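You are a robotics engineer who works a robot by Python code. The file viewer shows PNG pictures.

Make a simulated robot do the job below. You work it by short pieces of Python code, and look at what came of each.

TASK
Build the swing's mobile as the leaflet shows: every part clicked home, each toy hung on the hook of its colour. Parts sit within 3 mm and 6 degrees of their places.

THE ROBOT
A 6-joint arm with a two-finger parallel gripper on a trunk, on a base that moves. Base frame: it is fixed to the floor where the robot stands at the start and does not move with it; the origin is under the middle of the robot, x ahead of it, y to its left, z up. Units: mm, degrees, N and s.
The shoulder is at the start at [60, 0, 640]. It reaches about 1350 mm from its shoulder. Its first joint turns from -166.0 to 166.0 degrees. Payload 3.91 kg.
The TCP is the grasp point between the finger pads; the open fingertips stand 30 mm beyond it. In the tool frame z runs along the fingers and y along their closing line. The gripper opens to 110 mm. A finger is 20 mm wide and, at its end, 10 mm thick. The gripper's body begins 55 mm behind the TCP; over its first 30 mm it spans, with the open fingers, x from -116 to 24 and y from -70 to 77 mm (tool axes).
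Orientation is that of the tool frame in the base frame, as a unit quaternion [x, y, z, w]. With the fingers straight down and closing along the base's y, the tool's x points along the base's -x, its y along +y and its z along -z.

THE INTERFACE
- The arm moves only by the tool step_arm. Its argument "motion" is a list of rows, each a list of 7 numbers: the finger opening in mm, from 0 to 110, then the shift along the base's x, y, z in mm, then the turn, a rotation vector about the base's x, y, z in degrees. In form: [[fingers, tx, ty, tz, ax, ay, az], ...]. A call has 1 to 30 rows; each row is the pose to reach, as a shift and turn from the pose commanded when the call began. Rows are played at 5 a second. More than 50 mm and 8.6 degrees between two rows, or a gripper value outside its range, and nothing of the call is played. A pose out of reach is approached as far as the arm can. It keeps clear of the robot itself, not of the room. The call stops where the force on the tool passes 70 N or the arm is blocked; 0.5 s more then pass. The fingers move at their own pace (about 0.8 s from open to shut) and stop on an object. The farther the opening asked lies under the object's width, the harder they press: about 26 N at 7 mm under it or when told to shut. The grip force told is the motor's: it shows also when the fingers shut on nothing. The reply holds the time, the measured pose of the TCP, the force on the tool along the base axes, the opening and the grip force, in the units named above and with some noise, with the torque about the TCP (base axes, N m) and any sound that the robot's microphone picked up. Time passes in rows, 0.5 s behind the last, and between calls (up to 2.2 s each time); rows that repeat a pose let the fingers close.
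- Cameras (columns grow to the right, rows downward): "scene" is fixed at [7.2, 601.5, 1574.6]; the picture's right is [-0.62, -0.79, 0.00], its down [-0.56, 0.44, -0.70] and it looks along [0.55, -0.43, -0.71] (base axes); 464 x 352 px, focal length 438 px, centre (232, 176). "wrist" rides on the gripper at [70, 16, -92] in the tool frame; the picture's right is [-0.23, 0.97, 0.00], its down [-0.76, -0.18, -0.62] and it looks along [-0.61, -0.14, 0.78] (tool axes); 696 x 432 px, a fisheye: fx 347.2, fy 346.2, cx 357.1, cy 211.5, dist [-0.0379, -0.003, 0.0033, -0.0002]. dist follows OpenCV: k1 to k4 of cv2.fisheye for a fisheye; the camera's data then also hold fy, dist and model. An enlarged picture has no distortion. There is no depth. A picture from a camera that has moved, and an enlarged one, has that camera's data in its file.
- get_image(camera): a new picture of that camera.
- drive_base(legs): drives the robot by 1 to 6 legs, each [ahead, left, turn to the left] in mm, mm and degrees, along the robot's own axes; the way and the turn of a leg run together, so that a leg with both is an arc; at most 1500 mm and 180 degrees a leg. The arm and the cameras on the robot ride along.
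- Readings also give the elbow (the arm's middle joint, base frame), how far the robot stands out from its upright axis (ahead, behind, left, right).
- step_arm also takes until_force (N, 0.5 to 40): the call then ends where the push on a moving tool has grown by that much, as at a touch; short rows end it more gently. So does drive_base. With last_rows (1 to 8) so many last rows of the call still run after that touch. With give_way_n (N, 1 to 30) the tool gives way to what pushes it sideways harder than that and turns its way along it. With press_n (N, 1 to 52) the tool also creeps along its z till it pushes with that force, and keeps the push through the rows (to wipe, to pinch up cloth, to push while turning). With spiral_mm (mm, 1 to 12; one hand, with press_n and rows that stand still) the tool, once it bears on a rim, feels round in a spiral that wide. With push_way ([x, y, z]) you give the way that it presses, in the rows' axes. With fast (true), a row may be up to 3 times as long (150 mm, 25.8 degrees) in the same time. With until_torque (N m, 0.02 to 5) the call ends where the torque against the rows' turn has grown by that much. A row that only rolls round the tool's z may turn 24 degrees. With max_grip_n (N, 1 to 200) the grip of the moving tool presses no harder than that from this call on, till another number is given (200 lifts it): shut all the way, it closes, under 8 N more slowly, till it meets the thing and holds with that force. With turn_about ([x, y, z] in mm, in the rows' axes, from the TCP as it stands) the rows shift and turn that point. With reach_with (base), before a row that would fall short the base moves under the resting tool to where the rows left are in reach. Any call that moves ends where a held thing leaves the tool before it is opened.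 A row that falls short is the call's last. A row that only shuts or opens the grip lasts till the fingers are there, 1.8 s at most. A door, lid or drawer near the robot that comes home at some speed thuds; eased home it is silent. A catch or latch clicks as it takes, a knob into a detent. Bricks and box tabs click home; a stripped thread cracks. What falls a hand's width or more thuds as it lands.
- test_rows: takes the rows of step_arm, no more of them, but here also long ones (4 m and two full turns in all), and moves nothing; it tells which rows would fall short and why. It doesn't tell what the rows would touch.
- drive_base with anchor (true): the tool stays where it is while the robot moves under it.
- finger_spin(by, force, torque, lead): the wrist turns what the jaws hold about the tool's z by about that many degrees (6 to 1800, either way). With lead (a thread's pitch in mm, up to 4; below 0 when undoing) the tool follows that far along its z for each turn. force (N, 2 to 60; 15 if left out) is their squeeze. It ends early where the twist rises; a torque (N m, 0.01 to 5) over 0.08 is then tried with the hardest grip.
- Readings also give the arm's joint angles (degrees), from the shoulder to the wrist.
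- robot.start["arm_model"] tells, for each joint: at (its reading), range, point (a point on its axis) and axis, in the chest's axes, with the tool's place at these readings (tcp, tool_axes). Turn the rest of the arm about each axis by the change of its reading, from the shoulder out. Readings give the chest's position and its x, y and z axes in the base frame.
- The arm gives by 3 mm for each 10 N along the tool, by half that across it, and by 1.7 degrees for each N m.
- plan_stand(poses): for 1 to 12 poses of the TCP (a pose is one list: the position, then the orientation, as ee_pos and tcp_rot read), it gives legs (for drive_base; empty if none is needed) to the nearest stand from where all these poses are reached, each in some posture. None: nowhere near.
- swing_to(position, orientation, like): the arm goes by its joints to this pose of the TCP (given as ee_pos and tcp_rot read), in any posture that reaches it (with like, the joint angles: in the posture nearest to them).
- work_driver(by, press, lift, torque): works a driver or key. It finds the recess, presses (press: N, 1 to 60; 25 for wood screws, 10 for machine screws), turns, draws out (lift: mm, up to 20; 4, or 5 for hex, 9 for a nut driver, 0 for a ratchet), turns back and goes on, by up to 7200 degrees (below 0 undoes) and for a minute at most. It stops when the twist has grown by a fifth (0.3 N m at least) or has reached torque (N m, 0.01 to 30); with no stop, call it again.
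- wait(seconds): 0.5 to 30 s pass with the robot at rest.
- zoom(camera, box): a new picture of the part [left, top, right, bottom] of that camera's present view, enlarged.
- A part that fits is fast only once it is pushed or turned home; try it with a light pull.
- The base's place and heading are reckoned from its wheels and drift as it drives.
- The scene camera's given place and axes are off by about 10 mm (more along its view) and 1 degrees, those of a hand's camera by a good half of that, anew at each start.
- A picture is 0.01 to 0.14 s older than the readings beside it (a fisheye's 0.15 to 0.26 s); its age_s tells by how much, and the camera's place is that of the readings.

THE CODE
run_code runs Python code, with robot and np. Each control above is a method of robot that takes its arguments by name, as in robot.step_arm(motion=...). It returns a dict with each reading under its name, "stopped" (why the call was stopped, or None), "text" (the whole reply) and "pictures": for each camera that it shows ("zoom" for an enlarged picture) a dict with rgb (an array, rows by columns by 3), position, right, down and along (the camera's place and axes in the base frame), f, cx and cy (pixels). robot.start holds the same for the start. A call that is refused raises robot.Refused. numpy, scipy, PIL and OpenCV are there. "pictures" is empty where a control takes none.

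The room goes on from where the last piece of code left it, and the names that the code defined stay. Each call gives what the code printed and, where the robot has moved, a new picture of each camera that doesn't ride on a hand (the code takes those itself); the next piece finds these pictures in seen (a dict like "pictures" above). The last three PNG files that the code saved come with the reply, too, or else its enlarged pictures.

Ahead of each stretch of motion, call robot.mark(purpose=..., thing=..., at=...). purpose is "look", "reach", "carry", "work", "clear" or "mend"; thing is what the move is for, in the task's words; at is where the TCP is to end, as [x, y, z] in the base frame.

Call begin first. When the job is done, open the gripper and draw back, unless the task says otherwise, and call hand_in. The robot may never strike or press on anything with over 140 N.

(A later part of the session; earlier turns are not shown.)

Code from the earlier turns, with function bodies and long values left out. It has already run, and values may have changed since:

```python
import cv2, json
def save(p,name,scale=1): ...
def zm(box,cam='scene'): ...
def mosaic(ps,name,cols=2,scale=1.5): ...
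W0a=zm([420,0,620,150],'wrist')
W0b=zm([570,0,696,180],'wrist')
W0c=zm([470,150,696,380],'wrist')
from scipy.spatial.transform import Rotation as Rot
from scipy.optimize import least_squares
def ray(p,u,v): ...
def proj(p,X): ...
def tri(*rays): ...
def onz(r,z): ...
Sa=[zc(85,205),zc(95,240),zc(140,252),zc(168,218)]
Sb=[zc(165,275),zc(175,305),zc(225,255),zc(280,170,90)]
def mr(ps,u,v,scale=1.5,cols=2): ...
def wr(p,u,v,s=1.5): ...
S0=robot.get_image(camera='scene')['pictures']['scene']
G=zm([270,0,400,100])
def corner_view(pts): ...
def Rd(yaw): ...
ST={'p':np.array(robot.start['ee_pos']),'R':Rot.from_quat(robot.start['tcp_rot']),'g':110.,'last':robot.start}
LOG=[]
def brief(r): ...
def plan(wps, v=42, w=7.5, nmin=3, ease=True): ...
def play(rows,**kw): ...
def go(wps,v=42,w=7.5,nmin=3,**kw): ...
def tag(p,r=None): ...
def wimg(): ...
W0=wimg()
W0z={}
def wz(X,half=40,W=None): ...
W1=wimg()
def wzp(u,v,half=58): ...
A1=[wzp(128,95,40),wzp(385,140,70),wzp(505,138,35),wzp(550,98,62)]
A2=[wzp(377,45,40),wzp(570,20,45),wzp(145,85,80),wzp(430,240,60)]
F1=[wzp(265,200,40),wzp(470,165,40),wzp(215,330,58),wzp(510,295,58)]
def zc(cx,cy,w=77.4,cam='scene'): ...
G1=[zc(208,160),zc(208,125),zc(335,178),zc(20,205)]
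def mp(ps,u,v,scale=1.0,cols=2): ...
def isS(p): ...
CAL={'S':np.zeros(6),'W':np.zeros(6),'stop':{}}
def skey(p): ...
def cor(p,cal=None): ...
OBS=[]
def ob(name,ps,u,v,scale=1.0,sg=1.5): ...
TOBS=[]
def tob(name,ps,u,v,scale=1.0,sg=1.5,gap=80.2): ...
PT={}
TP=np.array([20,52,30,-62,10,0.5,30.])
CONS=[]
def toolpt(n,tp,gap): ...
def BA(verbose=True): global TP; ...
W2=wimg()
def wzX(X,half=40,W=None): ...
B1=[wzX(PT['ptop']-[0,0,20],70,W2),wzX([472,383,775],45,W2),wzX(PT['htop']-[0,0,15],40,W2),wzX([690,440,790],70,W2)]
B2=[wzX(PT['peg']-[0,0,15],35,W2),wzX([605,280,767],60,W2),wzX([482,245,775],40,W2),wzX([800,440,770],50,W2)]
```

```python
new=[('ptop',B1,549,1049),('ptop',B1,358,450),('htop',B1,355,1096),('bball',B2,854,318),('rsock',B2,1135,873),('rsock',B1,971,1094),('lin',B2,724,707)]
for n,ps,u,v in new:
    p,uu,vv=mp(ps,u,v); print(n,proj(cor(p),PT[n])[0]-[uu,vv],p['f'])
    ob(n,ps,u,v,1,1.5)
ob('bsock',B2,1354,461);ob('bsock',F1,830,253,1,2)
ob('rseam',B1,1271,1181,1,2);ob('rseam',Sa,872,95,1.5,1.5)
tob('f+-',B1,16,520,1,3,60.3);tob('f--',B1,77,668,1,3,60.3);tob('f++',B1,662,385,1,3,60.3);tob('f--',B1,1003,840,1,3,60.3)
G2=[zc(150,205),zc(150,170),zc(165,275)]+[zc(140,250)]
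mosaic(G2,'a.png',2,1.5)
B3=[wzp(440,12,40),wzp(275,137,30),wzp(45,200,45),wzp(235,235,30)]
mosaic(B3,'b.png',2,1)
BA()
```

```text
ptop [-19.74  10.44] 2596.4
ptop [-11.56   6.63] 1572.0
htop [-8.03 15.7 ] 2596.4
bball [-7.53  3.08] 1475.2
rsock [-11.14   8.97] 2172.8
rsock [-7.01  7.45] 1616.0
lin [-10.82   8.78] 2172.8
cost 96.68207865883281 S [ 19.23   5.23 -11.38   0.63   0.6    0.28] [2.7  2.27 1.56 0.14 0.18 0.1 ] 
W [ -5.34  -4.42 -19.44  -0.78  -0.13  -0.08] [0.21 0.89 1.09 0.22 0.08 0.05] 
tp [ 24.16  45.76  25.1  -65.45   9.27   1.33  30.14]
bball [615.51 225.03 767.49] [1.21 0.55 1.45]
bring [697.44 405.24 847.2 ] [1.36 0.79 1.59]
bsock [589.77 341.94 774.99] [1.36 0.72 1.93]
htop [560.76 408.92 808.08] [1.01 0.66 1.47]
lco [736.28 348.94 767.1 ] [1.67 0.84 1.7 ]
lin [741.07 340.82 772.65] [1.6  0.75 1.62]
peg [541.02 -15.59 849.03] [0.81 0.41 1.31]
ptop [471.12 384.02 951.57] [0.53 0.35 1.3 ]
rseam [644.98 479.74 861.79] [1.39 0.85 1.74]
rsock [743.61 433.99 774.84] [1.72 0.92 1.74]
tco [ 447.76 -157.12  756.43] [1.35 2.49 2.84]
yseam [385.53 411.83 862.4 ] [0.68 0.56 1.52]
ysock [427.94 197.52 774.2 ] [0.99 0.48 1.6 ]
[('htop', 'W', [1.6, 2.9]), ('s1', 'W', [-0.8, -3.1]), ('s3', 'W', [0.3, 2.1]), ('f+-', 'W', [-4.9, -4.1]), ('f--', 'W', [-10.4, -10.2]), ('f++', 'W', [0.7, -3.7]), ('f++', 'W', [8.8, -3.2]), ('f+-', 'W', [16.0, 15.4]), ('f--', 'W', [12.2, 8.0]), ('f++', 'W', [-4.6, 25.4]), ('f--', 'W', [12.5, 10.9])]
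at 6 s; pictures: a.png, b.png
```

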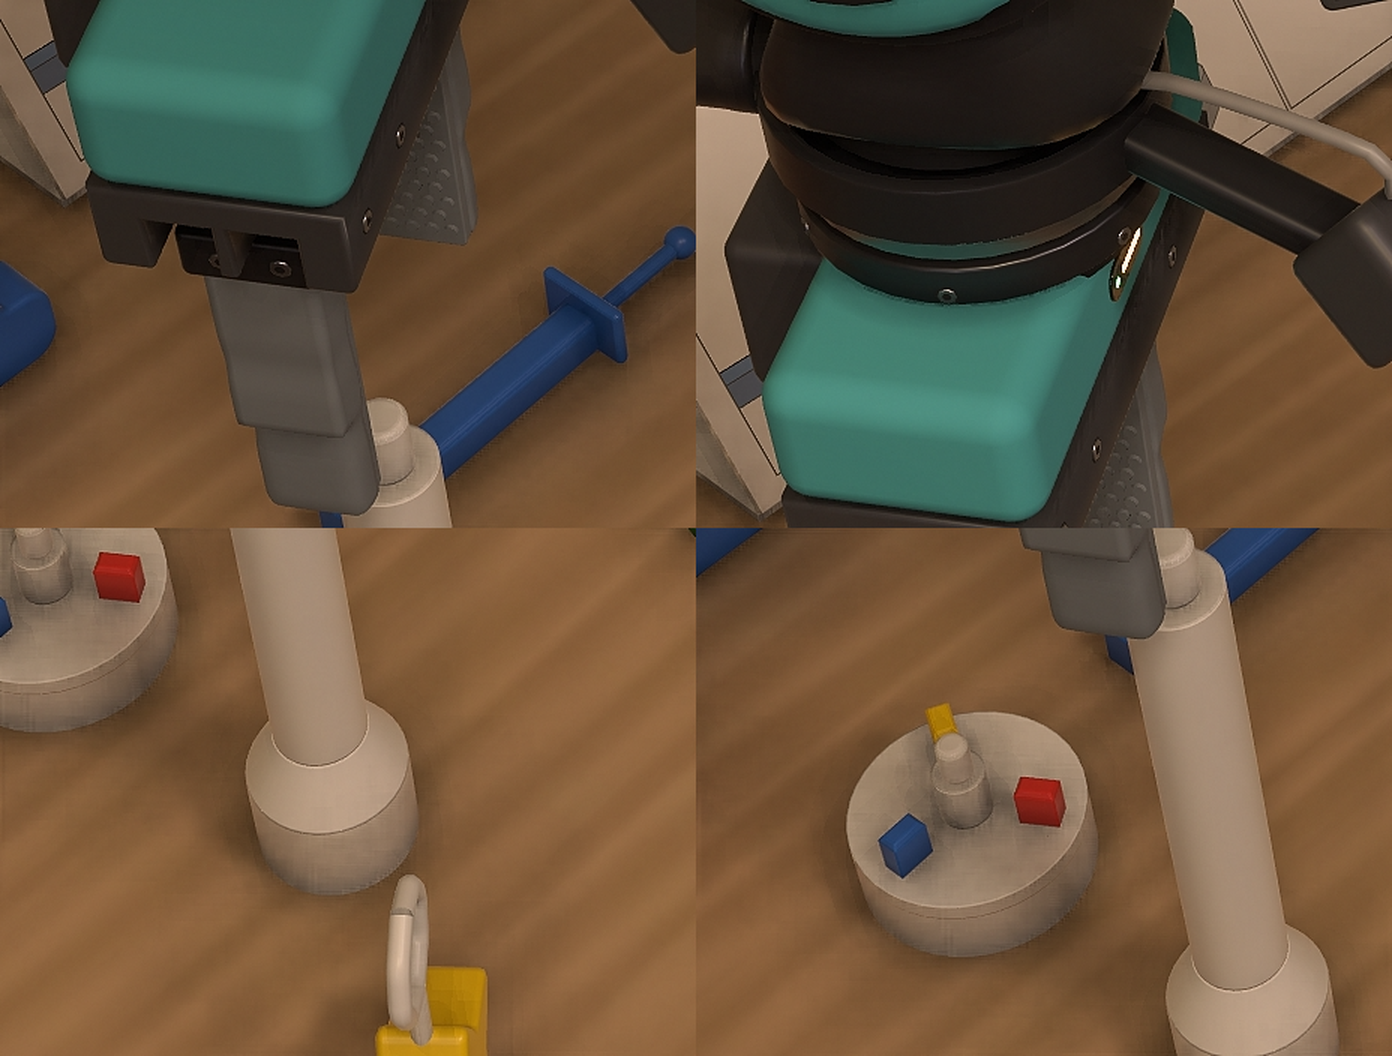

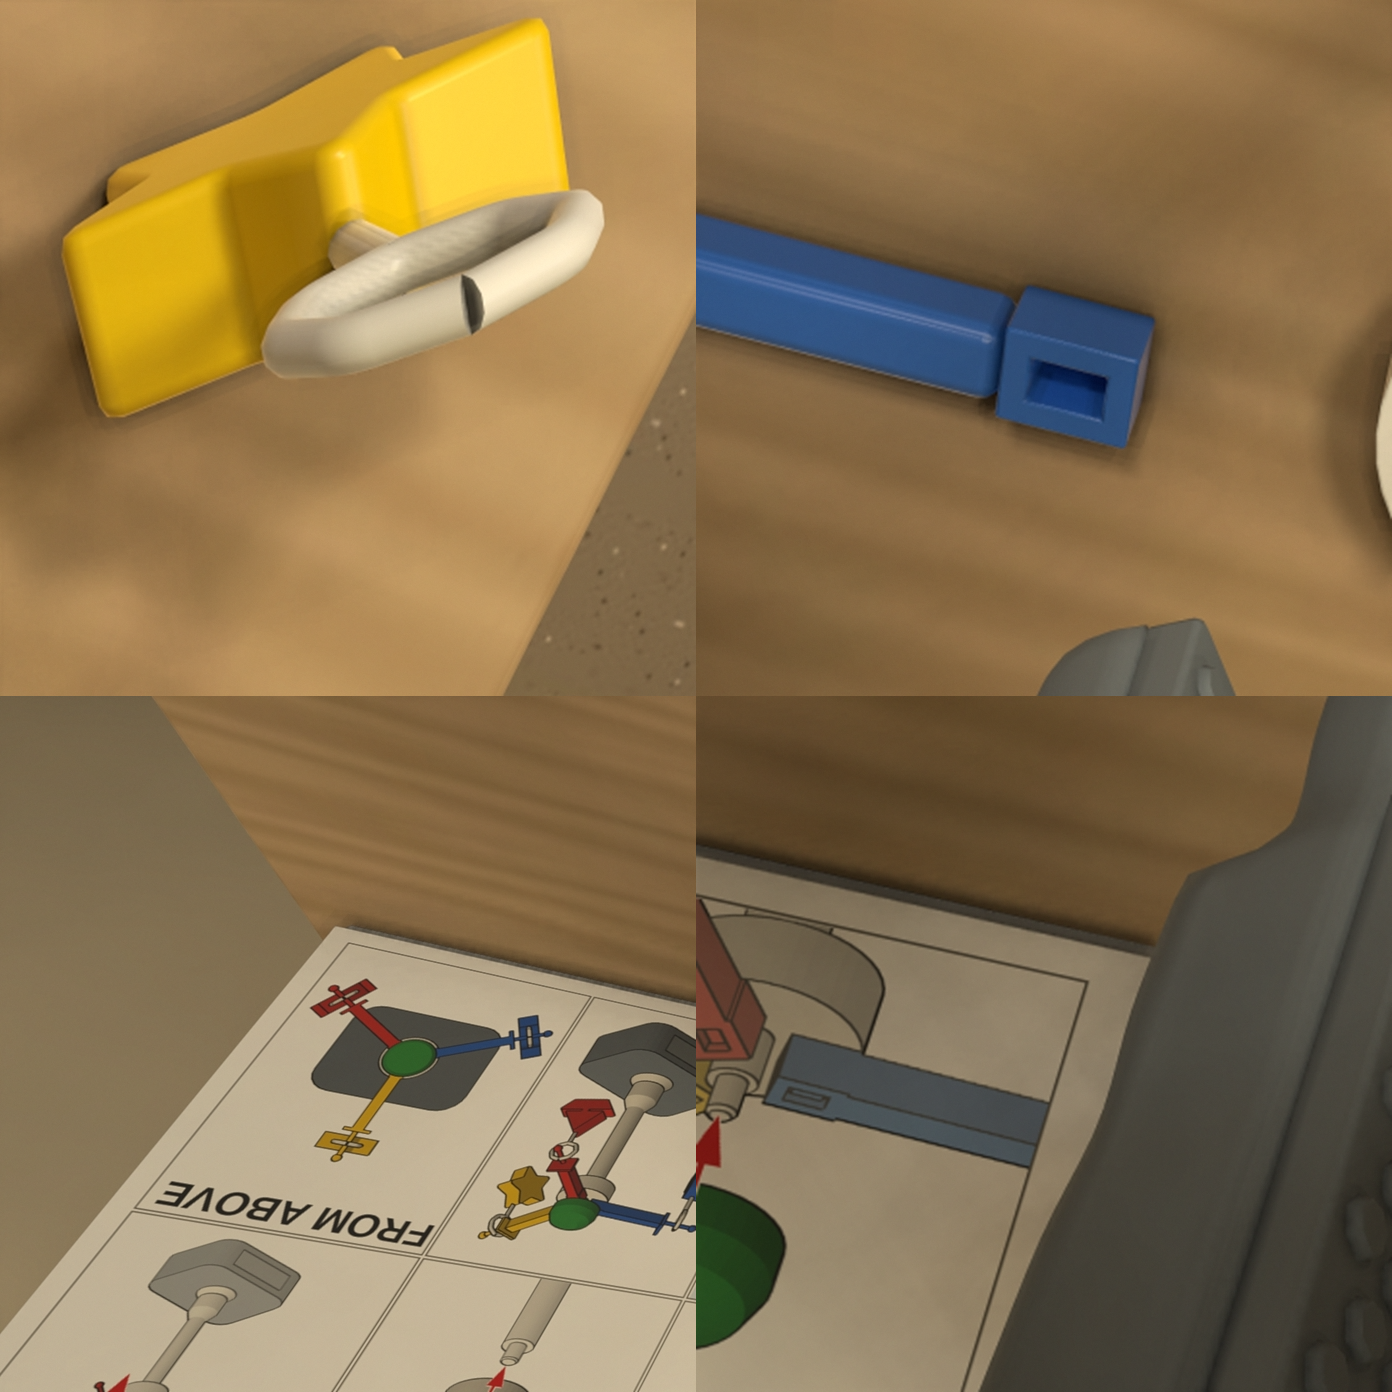

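```python
for p in [W0a,W0,W1,A1[0],F1[0],W2,B1[0],B3[0],wimg(),wimg()]:
    Ri=p['tR'].inv(); print(p['position'],Ri.apply(p['position']-p['tp']),np.round(Ri.apply(p['right']),4).tolist(),np.round(Ri.apply(p['along']),4).tolist())
for r in LOG: print(r['text'])
```

```text
[ 450.9 -156.6 1120.1] [ 67.95  16.84 -91.66] [-0.23, 0.9732, -0.0003] [-0.6064, -0.1431, 0.7822]
[ 450.9 -156.6 1120.1] [ 67.95  16.84 -91.66] [-0.23, 0.9732, -0.0003] [-0.6064, -0.1431, 0.7822]
[ 435.4  221.3 1104.4] [ 68.53  18.18 -92.66] [-0.2281, 0.9736, -0.0015] [-0.6056, -0.1406, 0.7832]
[ 435.4  221.3 1104.4] [ 68.53  18.18 -92.66] [-0.2281, 0.9736, -0.0015] [-0.6056, -0.1406, 0.7832]
[ 435.4  221.3 1104.4] [ 68.53  18.18 -92.66] [-0.2281, 0.9736, -0.0015] [-0.6056, -0.1406, 0.7832]
[ 406.5  350.  1092.1] [ 71.32  17.54 -91.91] [-0.2242, 0.9745, -0.0024] [-0.6089, -0.1383, 0.7812]
[ 406.5  350.  1092.1] [ 71.32  17.54 -91.91] [-0.2242, 0.9745, -0.0024] [-0.6089, -0.1383, 0.7812]
[ 406.5  350.  1092.1] [ 71.32  17.54 -91.91] [-0.2242, 0.9745, -0.0024] [-0.6089, -0.1383, 0.7812]
[ 406.5  350.  1092.1] [ 71.32  17.54 -91.91] [-0.2242, 0.9745, -0.0024] [-0.6089, -0.1383, 0.7812]
[ 406.5  350.  1092.1] [ 71.32  17.54 -91.91] [-0.2242, 0.9745, -0.0024] [-0.6089, -0.1383, 0.7812]
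t: 4.0
ee_pos: [506.0, 229.8, 1011.9]
tcp_rot: [-0.191, 0.982, -0.002, 0.001]
ft_force: [-0.7, 0.1, 0.5]
torque: [-0.02, 0.01, 0.0]
finger_gap: 80.2
finger_force: 0.0
joint angles: [-27.5, -9.3, 0.0, 105.6, -0.2, 83.5, 5.5]
elbow: [16.1, -24.0, 1233.9]
joints allow a turn about the tool's z of: [160.0, -170.0]
robot x, y, heading: [1.6, 3.0, -0.1]
stands out: [624.0, 305.0, 350.0, 305.0]
chest position: [61.5, 1.0, 639.1]
chest axes: [[1.0, 0.0, -0.0021], [0.0, 1.0, -0.0006], [0.0021, 0.0006, 1.0]]
t: 6.0
ee_pos: [471.7, 384.1, 1000.3]
tcp_rot: [-0.356, 0.934, -0.002, 0.001]
ft_force: [0.2, -0.9, -0.3]
torque: [-0.02, 0.01, -0.01]
finger_gap: 60.3
finger_force: 0.0
joint angles: [-43.1, -3.5, 0.0, 101.2, -0.2, 82.1, 1.3]
elbow: [68.4, 7.9, 1234.0]
joints allow a turn about the tool's z of: [170.0, -170.0]
robot x, y, heading: [1.6, 3.0, -0.1]
stands out: [570.0, 305.0, 521.0, 305.0]
chest position: [61.7, 1.4, 639.1]
chest axes: [[1.0, 0.0001, -0.0023], [-0.0001, 1.0, -0.0013], [0.0023, 0.0013, 1.0]]
at 6 s; pictures: none, as the robot has not moved
```

```python
for i in range(2):
    r=robot.wait(seconds=0.5); brief(r); ST['last']=r
    p=wimg(); Ri=p['tR'].inv(); print(p['position'],Ri.apply(p['position']-p['tp']),np.round(p['right'],4).tolist(),np.round(p['along'],4).tolist(), r['joint angles'])
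print(np.round(W2['right'],4).tolist(),np.round(W2['along'],4).tolist())
a=cv2.cvtColor(W2['rgb'],cv2.COLOR_RGB2GRAY).astype(np.float32); b=cv2.cvtColor(p['rgb'],cv2.COLOR_RGB2GRAY).astype(np.float32)
print(cv2.phaseCorrelate(a[0:160,150:420].copy(),b[0:160,150:420].copy()))
```

```text
t 6.5 pos [471.7, 384.0, 1000.3] ypr [41.73 -0.03 -0.26] F [-0.2, 0.2, -0.2] T [-0.01, -0.01, -0.03] gap 60.3 0.0 stop None ['mean force: [0.27, 0.09, -0.11]']
[ 406.5  349.9 1092.1] [ 71.32  17.54 -91.91] [-0.481, 0.8766, -0.0016] [0.5489, 0.2997, -0.7803] [-43.1, -3.5, 0.0, 101.2, -0.2, 82.1, 1.3]
t 7.0 pos [471.7, 384.0, 1000.3] ypr [41.73 -0.03 -0.26] F [0.3, -0.2, -0.2] T [-0.01, -0.03, 0.04] gap 60.3 0.0 stop None ['mean force: [-0.02, -0.05, 0.13]']
[ 406.5  349.9 1092.1] [ 71.32  17.54 -91.91] [-0.481, 0.8767, -0.0016] [0.5489, 0.2997, -0.7803] [-43.1, -3.5, 0.0, 101.2, -0.2, 82.1, 1.3]
[-0.4813, 0.8765, -0.0018] [0.549, 0.2997, -0.7803]
((-0.29428123819226926, 0.6503604628998545), 0.9801993113093906)
at 7 s; pictures: scene
```

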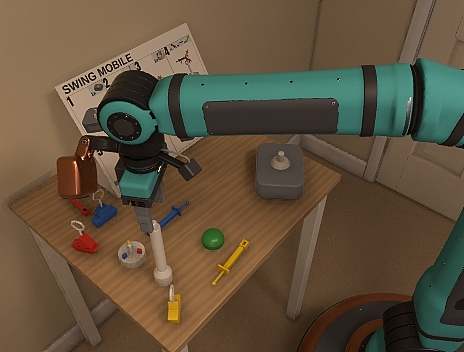

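```python
# nominal camera in tool
Mt=np.mean([np.c_[p['tR'].inv().apply(p['right']),p['tR'].inv().apply(p['down']),p['tR'].inv().apply(p['along'])] for p in (W0,W1,W2)],0)
U,_,Vt=np.linalg.svd(Mt); Mt=U@Vt; print(np.round(Mt.T,4).tolist())
Ct=np.array([70,16,-92.])
def tool_from_cam(p):
    M=np.c_[p['right'],p['down'],p['along']]; R=Rot.from_matrix(M@Mt.T); return p['position']-R.apply(Ct),R
CAMTOOL={skey(p):tool_from_cam(p) for p in (W0,W1,W2)}
for k,(a,R) in CAMTOOL.items(): print(k,a,(R*Rd(0).inv()).as_euler('ZYX',degrees=True))
for n,uv in zip(['s1','s2','s3'],[(367,220),(400,133),(1172,256)]): tob(n,G2,*uv,1.5,1)
tob('f+-',G2,467,244,1.5,1.5,60.3)
for g in G2: g['tp']=W2['tp']
ob('yseam',B3,472,305,1,3);ob('bsock',B3,1066,390);ob('lin',B3,1087,982)
MODE='cam'
def toolpose(p):
    a,R=CAMTOOL[skey(p)]
    return (a,R) if MODE=='cam' else (p['tp'],R)
def cor(p,cal=None):
    cal=cal or CAL
    d=cal['S'] if isS(p) else cal['W']
    M=np.c_[p['right'],p['down'],p['along']]; pos=p['position']
    if not isS(p) and MODE=='ee': pos=p['tp']+tool_from_cam(p)[1].apply(Ct)
    M2=M@Rot.from_rotvec(d[3:],degrees=True).as_matrix(); pos=pos+M@d[:3]
    if not isS(p) and skey(p) in cal['stop']:
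        e=cal['stop'][skey(p)]; pos=pos+e[:3]; M2=Rot.from_rotvec(e[3:],degrees=True).as_matrix()@M2
    q=dict(p); q.update(position=pos,right=M2[:,0],down=M2[:,1],along=M2[:,2]); return q
STOPSG=[.25,.25,.25,.05,.05,.05]
def BA(verbose=True):
    global TP
    names=sorted({o[0] for o in OBS if sum(q[0]==o[0] for q in OBS)>1})
    stops=sorted({skey(o[1]) for o in OBS+TOBS if not isS(o[1])})
    for n in names:
        if n not in PT: PT[n]=tri(*[ray(cor(o[1]),o[2],o[3]) for o in OBS if o[0]==n])[0]
    x0=np.r_[CAL['S'],CAL['W'],TP,np.concatenate([CAL['stop'].get(s,np.zeros(6)) for s in stops]),np.concatenate([PT[n] for n in names])]
    def un(x):
        cal={'S':x[:6],'W':x[6:12],'stop':{s:x[19+6*i:25+6*i] for i,s in enumerate(stops)}}
        k=19+6*len(stops); return cal,x[12:19],{n:x[k+3*i:k+3*i+3] for i,n in enumerate(names)}
    def res(x,det=False):
        cal,tp,pt=un(x); R=[];D=[]; cache={}
        def cc(p,c):
            k=(id(p),c is cal)
            if k not in cache: cache[k]=cor(p,c)
            return cache[k]
        for n,p,u,v,sg in OBS:
            if n in pt: e=proj(cc(p,cal),pt[n])[0]-[u,v]; R+=list(e/sg); D.append((n,'S' if isS(p) else 'W',e))
        cal0=dict(cal,stop={})
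        for n,p,u,v,sg,gap in TOBS:
            a,Rr=toolpose(p) if (isS(p) or MODE=='ee') else tool_from_cam(p)
            X=a+Rr.apply(toolpt(n,tp,gap)); e=proj(cc(p,cal0),X)[0]-[u,v]; R+=list(e/sg); D.append((n,'S' if isS(p) else 'W',e))
        R+=list(x[:6]/[10,10,20,1,1,1])+list(x[6:12]/[6,6,12,.6,.6,.6])+list((tp[4:]-[10,.5,30])/[.5,.7,1])
        for s in stops: R+=list(cal['stop'][s]/STOPSG)
        for c in CONS: R+=list(c(pt))
        return D if det else np.array(R)
    s=least_squares(res,x0,loss='soft_l1',f_scale=2)
    cal,tp,pt=un(s.x); CAL.update(cal); TP=tp; PT.update(pt)
    C=np.sqrt(np.diag(np.linalg.inv(s.jac.T@s.jac))); sd=un(C)
    print('cost',s.cost,'S',cal['S'],sd[0]['S'],'\nW',cal['W'],sd[0]['W'],'\ntp',tp,'\n',list(cal['stop'].values()))
    print('; '.join(f'{n} {np.round(pt[n],1)}' for n in names))
    if verbose: print([(n,c,np.round(e,1).tolist()) for n,c,e in res(s.x,True) if np.abs(e).max()>2])
MODE='ee';BA();MODE='cam';BA()
```

```text
[[-0.2275, 0.9738, -0.0014], [-0.7615, -0.1788, -0.623], [-0.607, -0.1406, 0.7822]]
(np.float64(518.7), np.float64(-173.3), np.float64(1028.3)) [ 520.68 -172.75 1027.96] [-0.04  0.13 -0.06]
(np.float64(506.0), np.float64(229.8), np.float64(1011.9)) [ 506.4   232.32 1012.43] [21.98  0.02 -0.22]
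(np.float64(471.7), np.float64(384.1), np.float64(1000.3)) [ 469.67  384.73 1000.32] [41.92 -0.13 -0.22]
cost 73.10419681805146 S [ 22.39  10.42 -14.19   0.95   0.36   0.57] [2.28 1.97 1.36 0.12 0.15 0.09] 
W [ -2.87  -4.91 -20.61  -1.18  -0.25   0.05] [0.2  0.83 1.07 0.19 0.08 0.05] 
tp [ 25.34  46.18  25.33 -65.6    9.73   1.6   29.89] 
 [array([-0.53, -0.29,  0.25, -0.03, -0.06, -0.02]), array([ 0.25,  0.84, -0.46,  0.09,  0.08,  0.07]), array([ 0.05, -0.09, -0.04, -0.02, -0.02, -0.05])]
bball [617.2 225.8 768.4]; bring [699.7 406.3 848.4]; bsock [592.1 343.  775.1]; htop [562.8 410.3 808.2]; lco [739.3 349.8 768.4]; lin [744.1 341.7 773.6]; peg [541.  -14.6 850.1]; ptop [471.8 385.3 951.8]; rseam [647.  481.1 863.1]; rsock [746.9 435.2 776. ]; tco [ 448.3 -155.8  756.4]; yseam [387.1 413.3 861.4]; ysock [429.1 198.8 773.9]
[('peg', 'W', [-0.5, -2.0]), ('bball', 'W', [2.3, -0.3]), ('ptop', 'W', [0.9, 3.6]), ('yseam', 'W', [-3.9, 5.3]), ('htop', 'W', [1.0, 2.7]), ('yseam', 'W', [4.2, -4.2]), ('s1', 'W', [-0.5, -2.2]), ('s3', 'W', [-0.4, 2.0]), ('s1', 'S', [2.0, -0.4]), ('s3', 'S', [2.0, -1.1]), ('f+-', 'W', [-3.5, -0.1]), ('f--', 'W', [-3.6, 1.5]), ('f++', 'W', [5.4, -1.5]), ('f+-', 'W', [6.0, -2.2]), ('f--', 'W', [6.8, -2.5]), ('f++', 'W', [-9.1, 2.6]), ('f--', 'W', [6.9, 0.1]), ('f+-', 'S', [-4.2, 0.3])]
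cost 72.71079429458729 S [ 19.46   9.59 -12.2    0.85   0.48   0.15] [2.55 1.95 1.42 0.12 0.16 0.1 ] 
W [ -2.99  -3.8  -19.65  -0.73  -0.15  -0.16] [0.2  0.85 1.1  0.21 0.08 0.05] 
tp [ 24.48  45.92  25.18 -65.23   9.67   1.41  30.02] 
 [array([ 0.07, -0.14,  0.34,  0.01, -0.11, -0.02]), array([-0.11,  0.16, -0.57, -0.  ,  0.1 ,  0.06]), array([ 0.07,  0.02,  0.03,  0.01, -0.02, -0.01])]
bball [615.6 226.9 767.7]; bring [697.5 407.7 846.8]; bsock [589.6 343.9 775. ]; htop [560.6 411.1 807.6]; lco [736.5 351.2 766.8]; lin [741.3 343.1 772.4]; peg [541.4 -13.7 849.7]; ptop [470.7 386.4 951.2]; rseam [644.3 482.1 861.8]; rsock [743.7 436.4 774.5]; tco [ 448.2 -153.6  759.2]; yseam [385.6 413.5 861.8]; ysock [428.1 199.3 774.5]
[('htop', 'W', [-0.9, -2.3]), ('yseam', 'W', [-3.8, 2.4]), ('htop', 'W', [0.8, 3.4]), ('yseam', 'W', [3.5, -2.5]), ('s1', 'S', [-2.2, -3.0]), ('s2', 'S', [-2.0, -2.7]), ('s3', 'S', [-1.4, -2.8]), ('f+-', 'W', [-5.3, -2.3]), ('f--', 'W', [-6.8, 0.9]), ('f++', 'W', [4.2, 0.3]), ('f+-', 'S', [-0.2, 2.0]), ('f+-', 'W', [5.6, -3.3]), ('f--', 'W', [5.5, -2.7]), ('f++', 'W', [-10.1, 3.5]), ('f--', 'W', [5.6, -0.1]), ('s2', 'S', [2.1, 2.4]), ('s3', 'S', [2.3, 1.0])]
at 7 s; pictures: none, as the robot has not moved
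```

```python
CMD={skey(W0):np.array([518.7,-173.3,1028.3]),skey(W1):np.array([505,230,1010.]),skey(W2):np.array([472,383,1002.])}
def reg(W=None):
    W=W or wimg(); CAMTOOL[skey(W)]=tool_from_cam(W); CMD[skey(W)]=ST['p'].copy(); return W
def tpose(k,cal=None):
    cal=cal or CAL
    if not isinstance(k,tuple): k=skey(k)
    a,R=CAMTOOL[k]; e=cal['stop'].get(k,np.zeros(6))
    return (a+np.array(k))/2+e[:3],Rot.from_rotvec(e[3:],degrees=True)*R
def cor(p,cal=None):
    cal=cal or CAL
    if isS(p): d=cal['S']; M=np.c_[p['right'],p['down'],p['along']]; pos=p['position']
    else:
        if skey(p) not in CAMTOOL: CAMTOOL[skey(p)]=tool_from_cam(p)
        d=cal['W']; a,R=tpose(p,cal); M=R.as_matrix()@Mt; pos=a+R.apply(Ct)
    M2=M@Rot.from_rotvec(d[3:],degrees=True).as_matrix(); pos=pos+M@d[:3]
    q=dict(p); q.update(position=pos,right=M2[:,0],down=M2[:,1],along=M2[:,2]); return q
STOPSG=[.8,.8,.8,.07,.07,.07]
from scipy.sparse import lil_matrix
def BA(verbose=True):
    global TP
    names=sorted({o[0] for o in OBS if sum(q[0]==o[0] for q in OBS)>1})
    stops=sorted({skey(o[1]) for o in OBS if not isS(o[1])}|{skey(o[1]) for o in TOBS})
    for n in names:
        if n not in PT: PT[n]=tri(*[ray(cor(o[1]),o[2],o[3]) for o in OBS if o[0]==n])[0]
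    x0=np.r_[CAL['S'],CAL['W'],TP,np.concatenate([CAL['stop'].get(s,np.zeros(6)) for s in stops]),np.concatenate([PT[n] for n in names])]
    def un(x):
        cal={'S':x[:6],'W':x[6:12],'stop':{s:x[19+6*i:25+6*i] for i,s in enumerate(stops)}}
        k=19+6*len(stops); return cal,x[12:19],{n:x[k+3*i:k+3*i+3] for i,n in enumerate(names)}
    def res(x,det=False):
        cal,tp,pt=un(x); R=[];D=[]; cache={}
        def cc(p):
            k='S' if isS(p) else skey(p)
            if k not in cache: cache[k]=cor(p,cal)
            c=cache[k]; q=dict(p); q.update(position=c['position'],right=c['right'],down=c['down'],along=c['along']); return q
        for n,p,u,v,sg in OBS:
            if n in pt: e=proj(cc(p),pt[n])[0]-[u,v]; R+=list(e/sg); D.append((n,'S' if isS(p) else 'W',e))
        tps={s:tpose(s,cal) for s in stops}
        for n,p,u,v,sg,gap in TOBS:
            a,Rr=tps[skey(p)]
            X=a+Rr.apply(toolpt(n,tp,gap)); e=proj(cc(p),X)[0]-[u,v]; R+=list(e/sg/(1.7 if n[0]=='f' else 1)); D.append((n,'S' if isS(p) else 'W',e))
        R+=list(x[:6]/[10,10,20,1,1,1])+list(x[6:12]/[6,6,12,.6,.6,.6])+list((tp[4:]-[10,.5,30])/[.5,.7,1])
        for s in stops: R+=list(cal['stop'][s]/STOPSG)
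        for c in CONS: R+=list(c(pt))
        return D if det else np.array(R)
    s=least_squares(res,x0,loss='soft_l1',f_scale=2,x_scale='jac',max_nfev=30)
    cal,tp,pt=un(s.x); CAL.update(cal); TP=tp; PT.update(pt)
    C=np.sqrt(np.diag(np.linalg.inv(s.jac.T@s.jac))); sd=un(C)
    print('cost',s.cost,'S',cal['S'],sd[0]['S'],'\nW',cal['W'],sd[0]['W'],'\ntp',tp)
    for k in stops:
        a=tpose(k)[0]; print('  stop',a,'ee',np.array(k)-a,'cam',CAMTOOL[k][0]-a,'cmd',CMD.get(k,a)-a,cal['stop'][k][3:])
    print('; '.join(f'{n} {np.round(pt[n],1)}' for n in names))
    if verbose: print([(n,c,np.round(e,1).tolist()) for n,c,e in res(s.x,True) if np.abs(e).max()>2.5])
CAL['stop']={}
BA()
def circ(pts,z0,c0,r0,fixz=False):
    # pts: list of (p,u,v) on a level circle
    rays=[ray(cor(p),u,v) for p,u,v in pts]
    def f(x):
        z=z0 if fixz else x[3]
        return [np.linalg.norm(onz(r,z)[:2]-x[:2])-x[2] for r in rays]+([x[3]-z0] if fixz else [])
    s=least_squares(f,[c0[0],c0[1],r0,z0]); return s.x,np.abs(s.fun).max()
P=lambda ps,l,sc=1:[mp(ps,u,v,sc) for u,v in l]
print('post shoulder',circ(P(B1,[(394,940),(543,800),(692,930),(440,835),(640,830)])+P(A1,[(1098,1228),(1200,1152),(1236,1182),(1140,1267),(1135,1172)]),938,(471,386),11))
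print('post foot top',circ(P(B1,[(921,392),(1055,260),(1186,392),(960,297),(1150,299)])+P(A1,[(768,1025),(860,935),(901,978),(808,1074),(795,968)])+P(Sb,[(246,247),(330,306),(415,240)],1.5),780,(471,386),20))
print('post foot bottom',circ(P(B1,[(1055,214),(975,243),(1135,243)])+P(A1,[(739,1000),(762,946),(820,918)])+P(Sb,[(335,366),(285,352),(390,346)],1.5),760,(471,386),20))
print('hub top',circ(P(B1,[(156,990),(350,812),(370,1180),(215,868),(480,1148)])+P(A1,[(128,1135),(400,909),(548,1045),(275,1274),(230,968)])+P(Sa,[(151,808),(255,889),(391,776),(290,694)],1.5),782,(561,411),28))
print('hub bottom',circ(P(B1,[(350,746),(250,770),(200,815)])+P(A1,[(340,849),(200,898),(100,1010),(430,873)])+P(Sa,[(265,937),(200,919),(360,900)],1.5),760,(561,411),28))
print('collar bot',circ(P(W0z['peg'],[(64,365),(280,151),(386,260),(160,484),(130,228)])+P(A1,[(330,250),(531,440),(480,504),(261,310),(450,302)])+P(Sb,[(967,738),(1048,790),(1124,742)],1.5),815,(541,-14),25))
print('collar top',circ(P(W0z['peg'],[(127,380),(285,210),(372,290),(205,462),(175,267)])+P(A1,[(315,298),(471,445),(432,489),(400,334)])+P(Sb,[(989,718),(1048,758),(1107,720)],1.5),825,(541,-14),19))
```

```text
cost 33.80942830649674 S [11.44  7.25 -9.33  0.69  1.01  0.01] [3.03 2.19 2.34 0.13 0.19 0.14] 
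W [ -2.37  -2.65 -18.4   -0.28  -0.35  -0.15] [0.29 0.89 1.26 0.23 0.11 0.07] 
tp [ 23.05  45.96  25.2  -64.46   9.57   1.12  30.  ]
  stop [ 470.64  383.94 1000.48] ee [ 1.06  0.16 -0.18] cam [-0.97  0.79 -0.16] cmd [ 1.36 -0.94  1.52] [-0.   -0.01 -0.07]
  stop [ 505.94  231.76 1011.26] ee [ 0.06 -1.96  0.64] cam [0.46 0.56 1.18] cmd [-0.94 -1.76 -1.26] [0.04 0.03 0.04]
  stop [ 520.08 -173.18 1028.83] ee [-1.38 -0.12 -0.53] cam [ 0.61  0.43 -0.87] cmd [-1.38 -0.12 -0.53] [-0. -0.  0.]
bball [614.  225.2 767.1]; bring [696.5 405.5 844.9]; bsock [588.6 341.9 774. ]; htop [560.2 409.2 806.3]; lco [734.6 348.7 765.2]; lin [739.5 340.6 770.7]; peg [540.3 -14.5 849.3]; ptop [471.8 385.9 949.8]; rseam [644.  480.  859.6]; rsock [742.  433.5 772.5]; tco [ 446.4 -155.5  758.8]; yseam [386.  412.7 861.3]; ysock [426.9 198.5 775.1]
[('ptop', 'W', [2.2, 2.7]), ('yseam', 'W', [-2.5, 3.6]), ('htop', 'W', [0.7, 3.0]), ('yseam', 'W', [2.9, -2.4]), ('f+-', 'W', [-5.2, -1.4]), ('f--', 'W', [-6.9, 2.2]), ('f++', 'W', [3.1, -1.0]), ('f+-', 'W', [6.2, -3.1]), ('f--', 'W', [6.1, -2.2]), ('f++', 'W', [-11.4, 3.0]), ('f--', 'W', [6.2, 0.4])]
post shoulder (array([471.82, 385.73,  11.06, 934.72]), np.float64(0.5180784361368822))
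post foot top (array([470.75, 385.  ,  18.89, 787.19]), np.float64(1.487175581713423))
post foot bottom (array([470.38, 385.04,  18.7 , 760.86]), np.float64(0.2053449044057949))
hub top (array([560.28, 409.2 ,  28.72, 780.72]), np.float64(0.4266770615008326))
hub bottom (array([560.9 , 408.88,  30.33, 762.41]), np.float64(0.6814008201733088))
collar bot (array([540.66, -14.63,  25.87, 816.56]), np.float64(0.6305662094511852))
collar top (array([540.7 , -14.53,  19.21, 825.53]), np.float64(1.6078761778808008))
at 7 s; pictures: none, as the robot has not moved
```

```python
tgt=ST['p']+[0.7,1.6,-90]
robot.mark(purpose='reach',thing='post',at=[471.5,385.5,910])
r=go([(tgt,Rd(42),36)],v=35)
W3=reg()
C1=[wzX([471,385,935],80,W3),wzX([471,385,775],45,W3),wzX(PT['htop']-[0,0,15],45,W3),wzX(PT['bsock'],45,W3)]
mosaic(C1,'a.png',2,1); save(W3,'b.png',1.5); print(CAMTOOL[skey(W3)][0])
```

```text
t 8.8 pos [472.6, 385.0, 912.4] ypr [41.73  0.08 -0.21] F [0.3, -0.1, 0.4] T [0.02, -0.02, 0.0] gap 36.1 0.1 stop None ["joints allow a turn about the tool's z of: [170.0, -170.0]"]
[473.45 386.4  912.99]
at 9 s; pictures: scene, a.png, b.png
```

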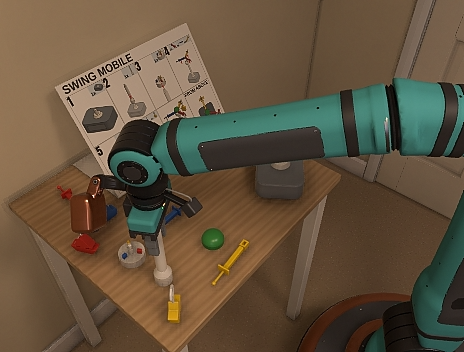

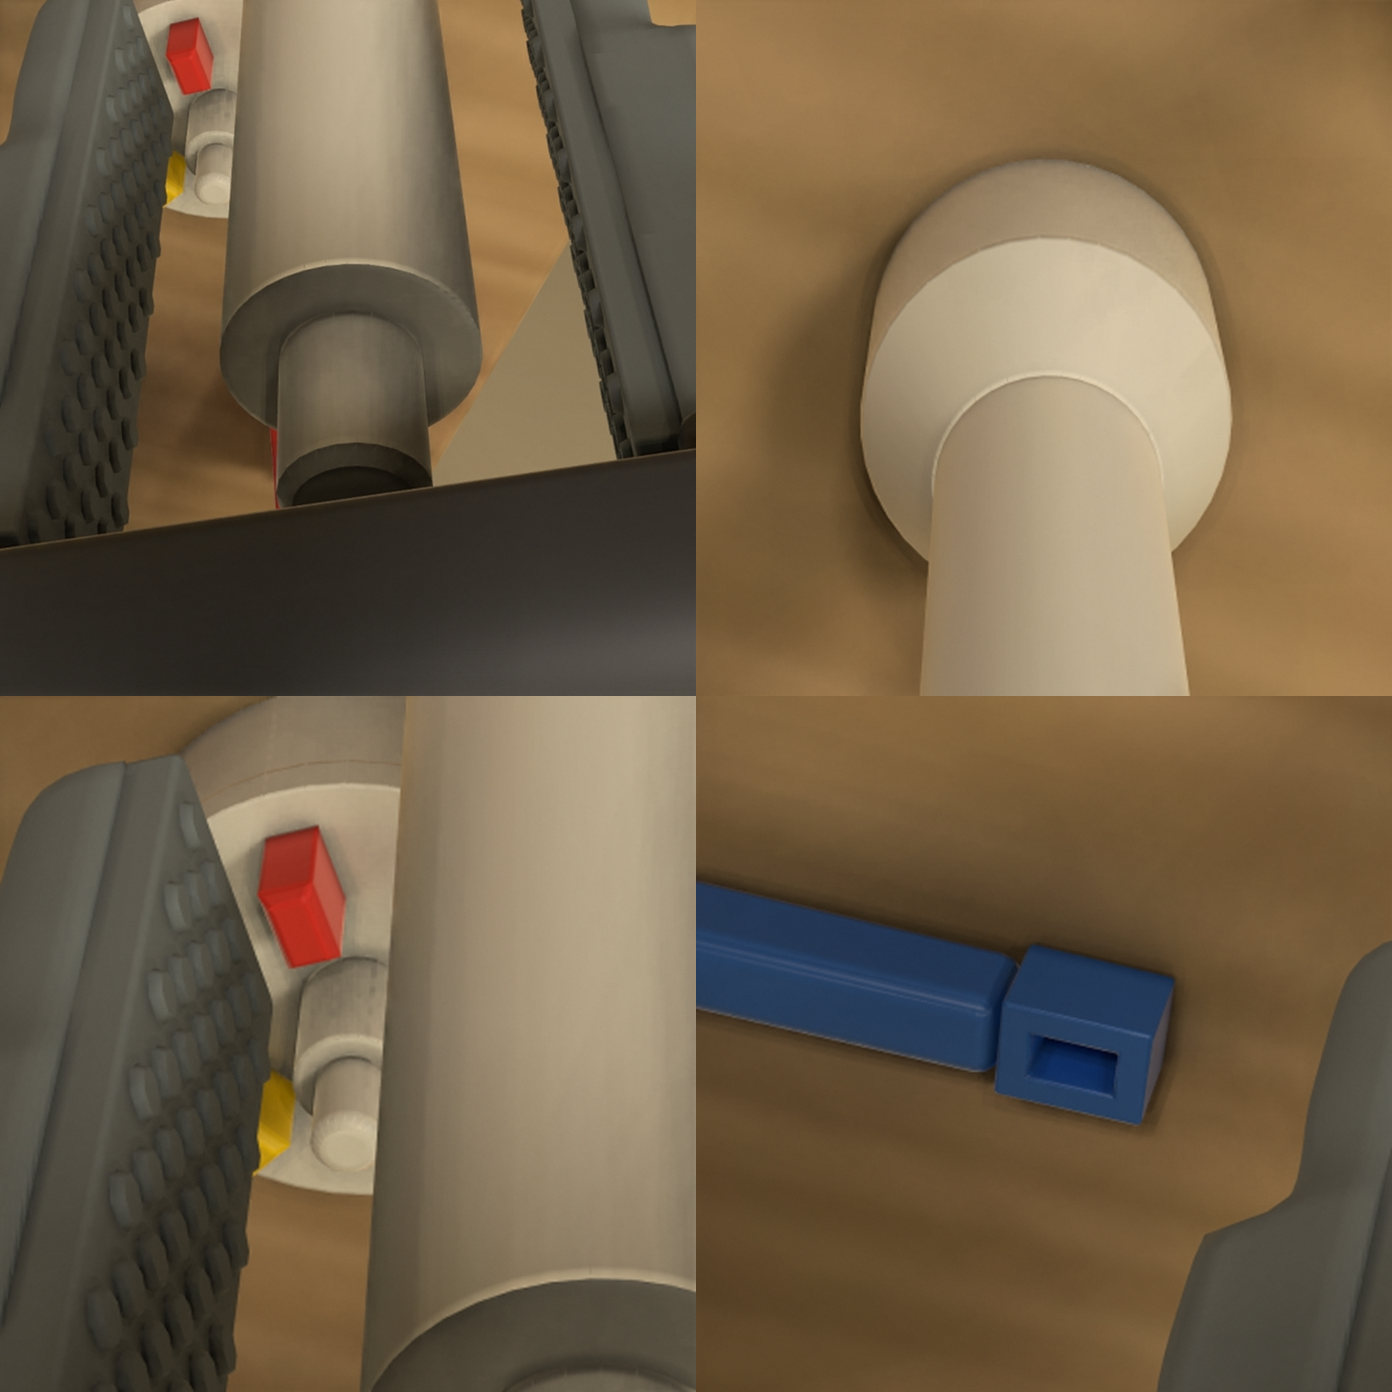

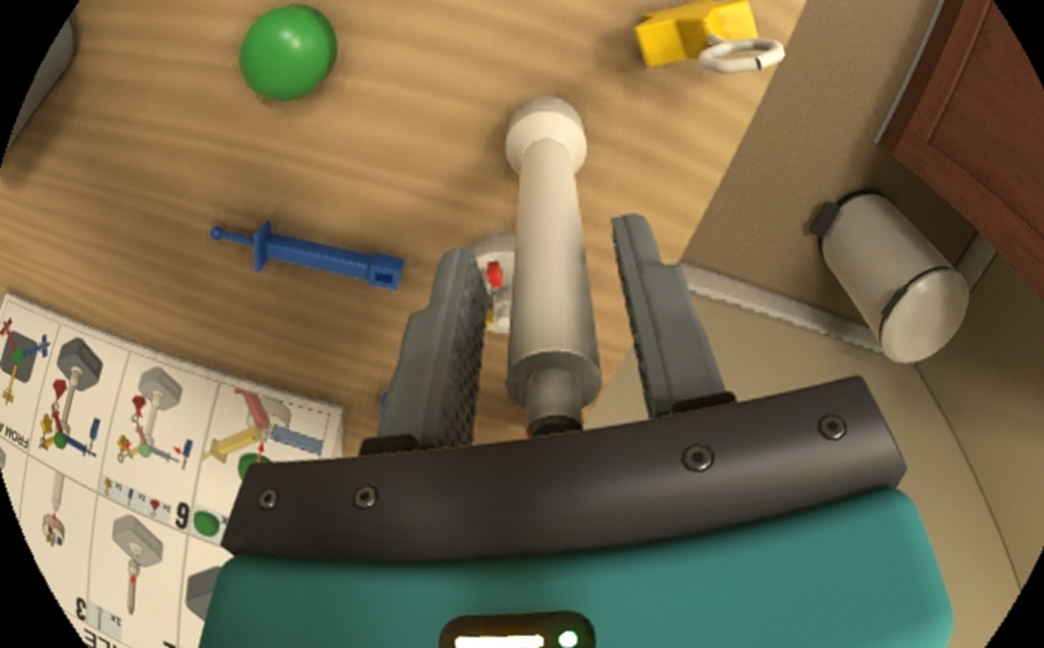

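```python
ob('htop',C1,344,1150);ob('bsock',C1,1072,1066)
C2=[wzX(PT['yseam'],40,W3),wzX(PT['bball'],40,W3),wzX(PT['lin'],40,W3),wzp(192,35,45)]
mosaic(C2,'a.png',2,1)
BA()
def intool(X,W): a,R=tpose(W); return R.inv().apply(np.array(X)-a)
c,e=circ(P(C1,[(220,355),(352,263),(482,355),(262,291),(443,291),(255,418),(450,412)]),934.7,(471,386),11,True); print(c,e,intool([c[0],c[1],c[3]],W3))
c,e=circ(P(C1,[(1047,159),(950,190),(1140,190),(900,240),(1192,245)]),760.5,(471,386),19,True); print(c,e,intool([c[0],c[1],c[3]],W3))
c,e=circ(P(C1,[(1047,237),(861,415),(1232,415),(920,285),(1172,285),(900,535),(1200,525)]),785,(471,386),19,True); print(c,e,intool([c[0],c[1],c[3]],W3))
```

```text
cost 36.37787253487241 S [12.    7.64 -9.86  0.73  0.95  0.1 ] [3.   2.14 2.05 0.12 0.19 0.13] 
W [ -2.39  -2.91 -18.55  -0.38  -0.35  -0.11] [0.28 0.87 1.24 0.22 0.11 0.07] 
tp [ 23.22  46.01  25.22 -64.48   9.58   1.15  30.  ]
  stop [ 471.03  384.21 1000.71] ee [ 0.67 -0.11 -0.41] cam [-1.36  0.52 -0.39] cmd [ 0.97 -1.21  1.29] [ 0.   -0.02 -0.08]
  stop [472.24 385.28 912.32] ee [ 0.36 -0.28  0.08] cam [1.21 1.13 0.67] cmd [ 0.46 -0.68 -0.32] [-0.02  0.    0.01]
  stop [ 506.25  231.91 1011.46] ee [-0.25 -2.11  0.44] cam [0.15 0.42 0.97] cmd [-1.25 -1.91 -1.46] [0.06 0.03 0.03]
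  stop [ 520.11 -173.13 1028.84] ee [-1.41 -0.17 -0.54] cam [ 0.58  0.38 -0.88] cmd [-1.41 -0.17 -0.54] [ 0.01 -0.01 -0.  ]
bball [614.8 225.5 767.2]; bring [697.3 405.8 845.4]; bsock [589.8 342.4 773.4]; htop [560.9 409.6 806.8]; lco [735.6 349.  765.6]; lin [740.5 340.9 771.1]; peg [540.7 -14.3 849.4]; ptop [472.2 386.2 950.1]; rseam [644.8 480.4 860.2]; rsock [743. 434. 773.]; tco [ 446.8 -155.2  758.7]; yseam [386.6 413.1 861.4]; ysock [427.6 198.8 775. ]
[('ptop', 'W', [2.2, 2.6]), ('yseam', 'W', [-2.4, 3.7]), ('htop', 'W', [0.1, 3.9]), ('yseam', 'W', [2.8, -2.5]), ('f+-', 'W', [-5.2, -1.1]), ('f--', 'W', [-6.7, 2.1]), ('f++', 'W', [3.1, -1.2]), ('f+-', 'W', [6.2, -3.0]), ('f--', 'W', [6.2, -2.3]), ('f++', 'W', [-11.3, 2.9]), ('f--', 'W', [6.3, 0.4])]
[472.64 386.67  10.93 934.7 ] 0.14169587947111673 [ -1.24   0.7  -22.39]
[471.52 385.71  19.   760.5 ] 0.09492315136027685 [  0.29   1.28 151.81]
[472.21 386.19  19.12 785.  ] 0.15811825399698876 [ -0.55   1.1  127.31]
at 9 s; pictures: a.png
```

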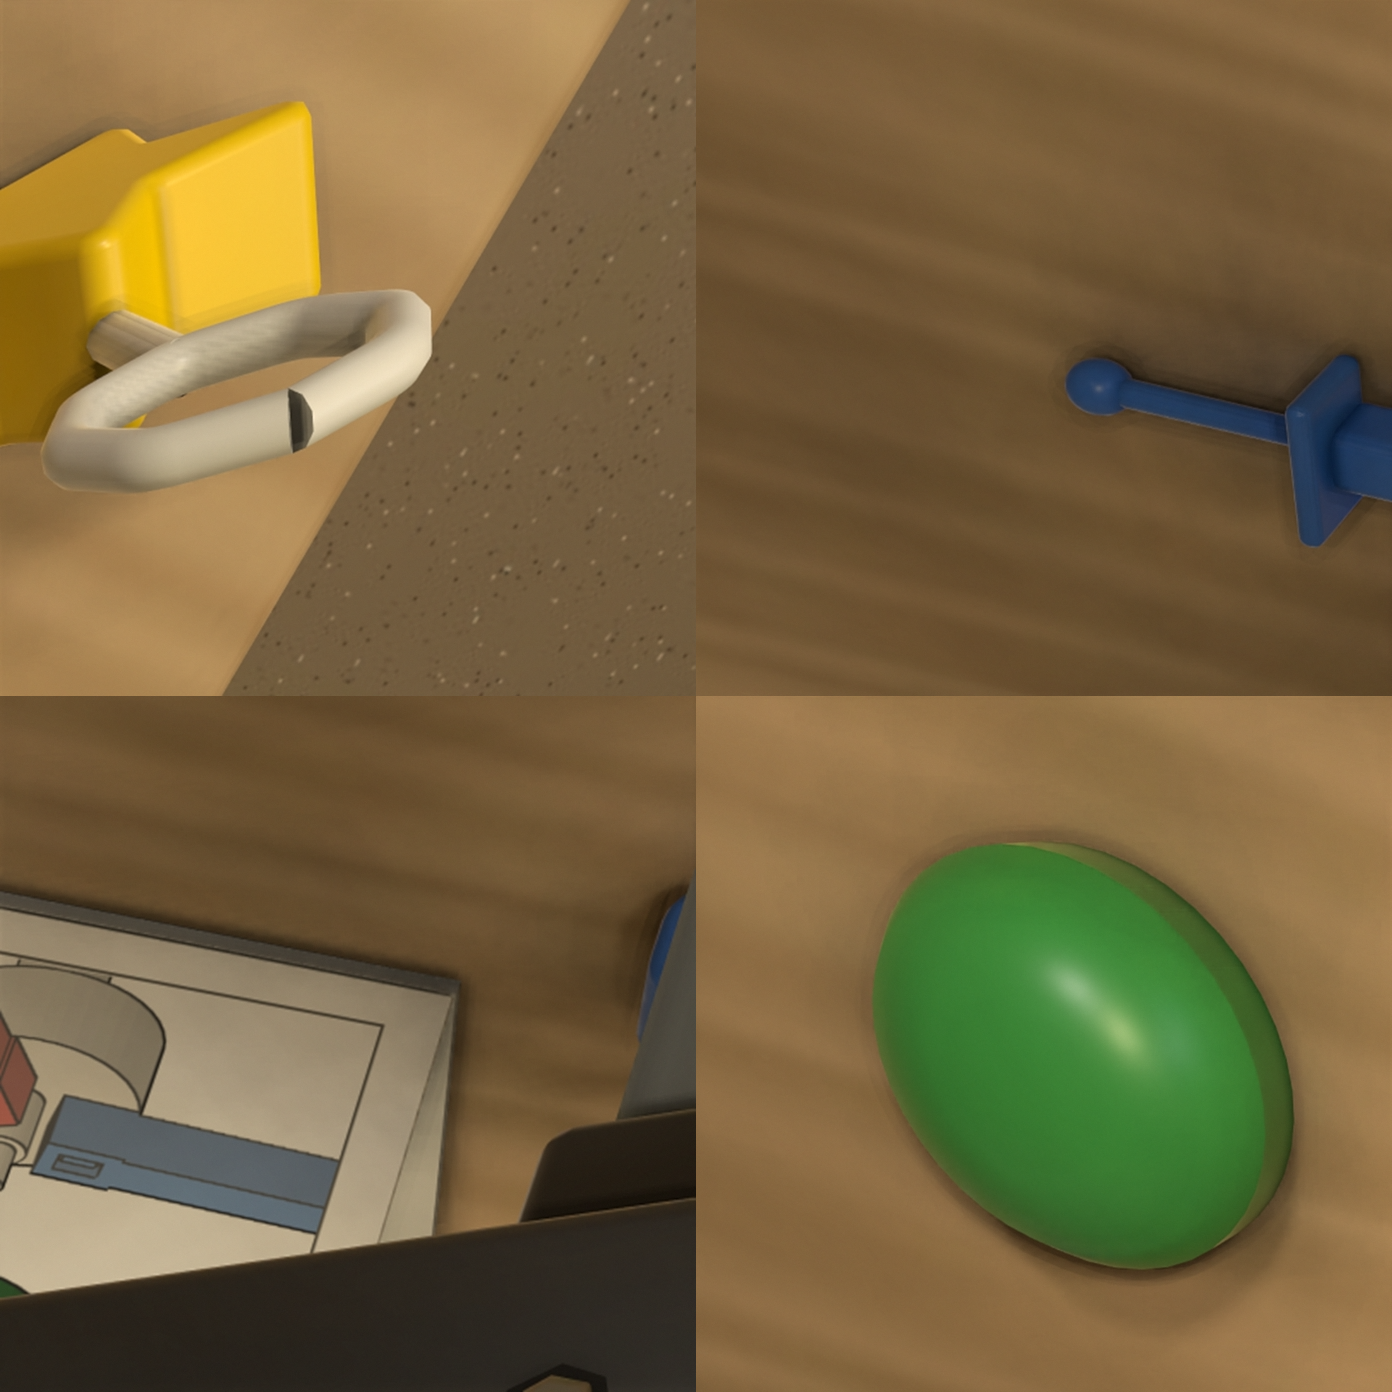

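```python
ob('yseam',C2,300,420,1,4);ob('bball',C2,1099,387);ob('lin',C2,383,1025);ob('lco',C2,457,994)
r=play([[0,0,0,0,0,0,0]])
if 17<r['finger_gap']<24:
    robot.mark(purpose='carry',thing='post',at=[540.7,-14.3,1013])
    p0=ST['p'].copy()
    r=go([(p0+[0,-3,45],Rd(42),0),([490,280,1020],Rd(42),0),([535,30,1030],Rd(42),0),([540.7,-14.3,1015],Rd(42),0)])
    W4=reg(); save(W4,'a.png',1.5)
    D1=[wzX([540.7,-14.3,850],45,W4),wzX(ST['p']+[0,0,22],80,W4)]
    u,v=proj(cor(S0),[540.7,-14.3,850])[0]; D2=[zc(u,v),zc(u+5,v-55)]
    mosaic(D1,'b.png',2,1); mosaic(D2,'c.png',2,1.5)
```

```text
t 9.4 pos [472.8, 385.1, 912.5] ypr [41.73  0.15 -0.07] F [1.0, 0.0, 2.6] T [0.02, 0.05, 0.0] gap 21.4 25.7 stop None ['mean force: [-0.44, 0.48, 0.8]', "joints allow a turn about the tool's z of: [170.0, -170.0]"]
t 13.4 pos [541.1, -14.4, 1014.5] ypr [41.73  0.15 -0.07] F [-0.5, -0.6, -1.6] T [0.0, 0.05, -0.01] gap 21.4 26.4 stop None ["joints allow a turn about the tool's z of: [210.0, -120.0]"]
at 13 s; pictures: scene, a.png, b.png, c.png
```

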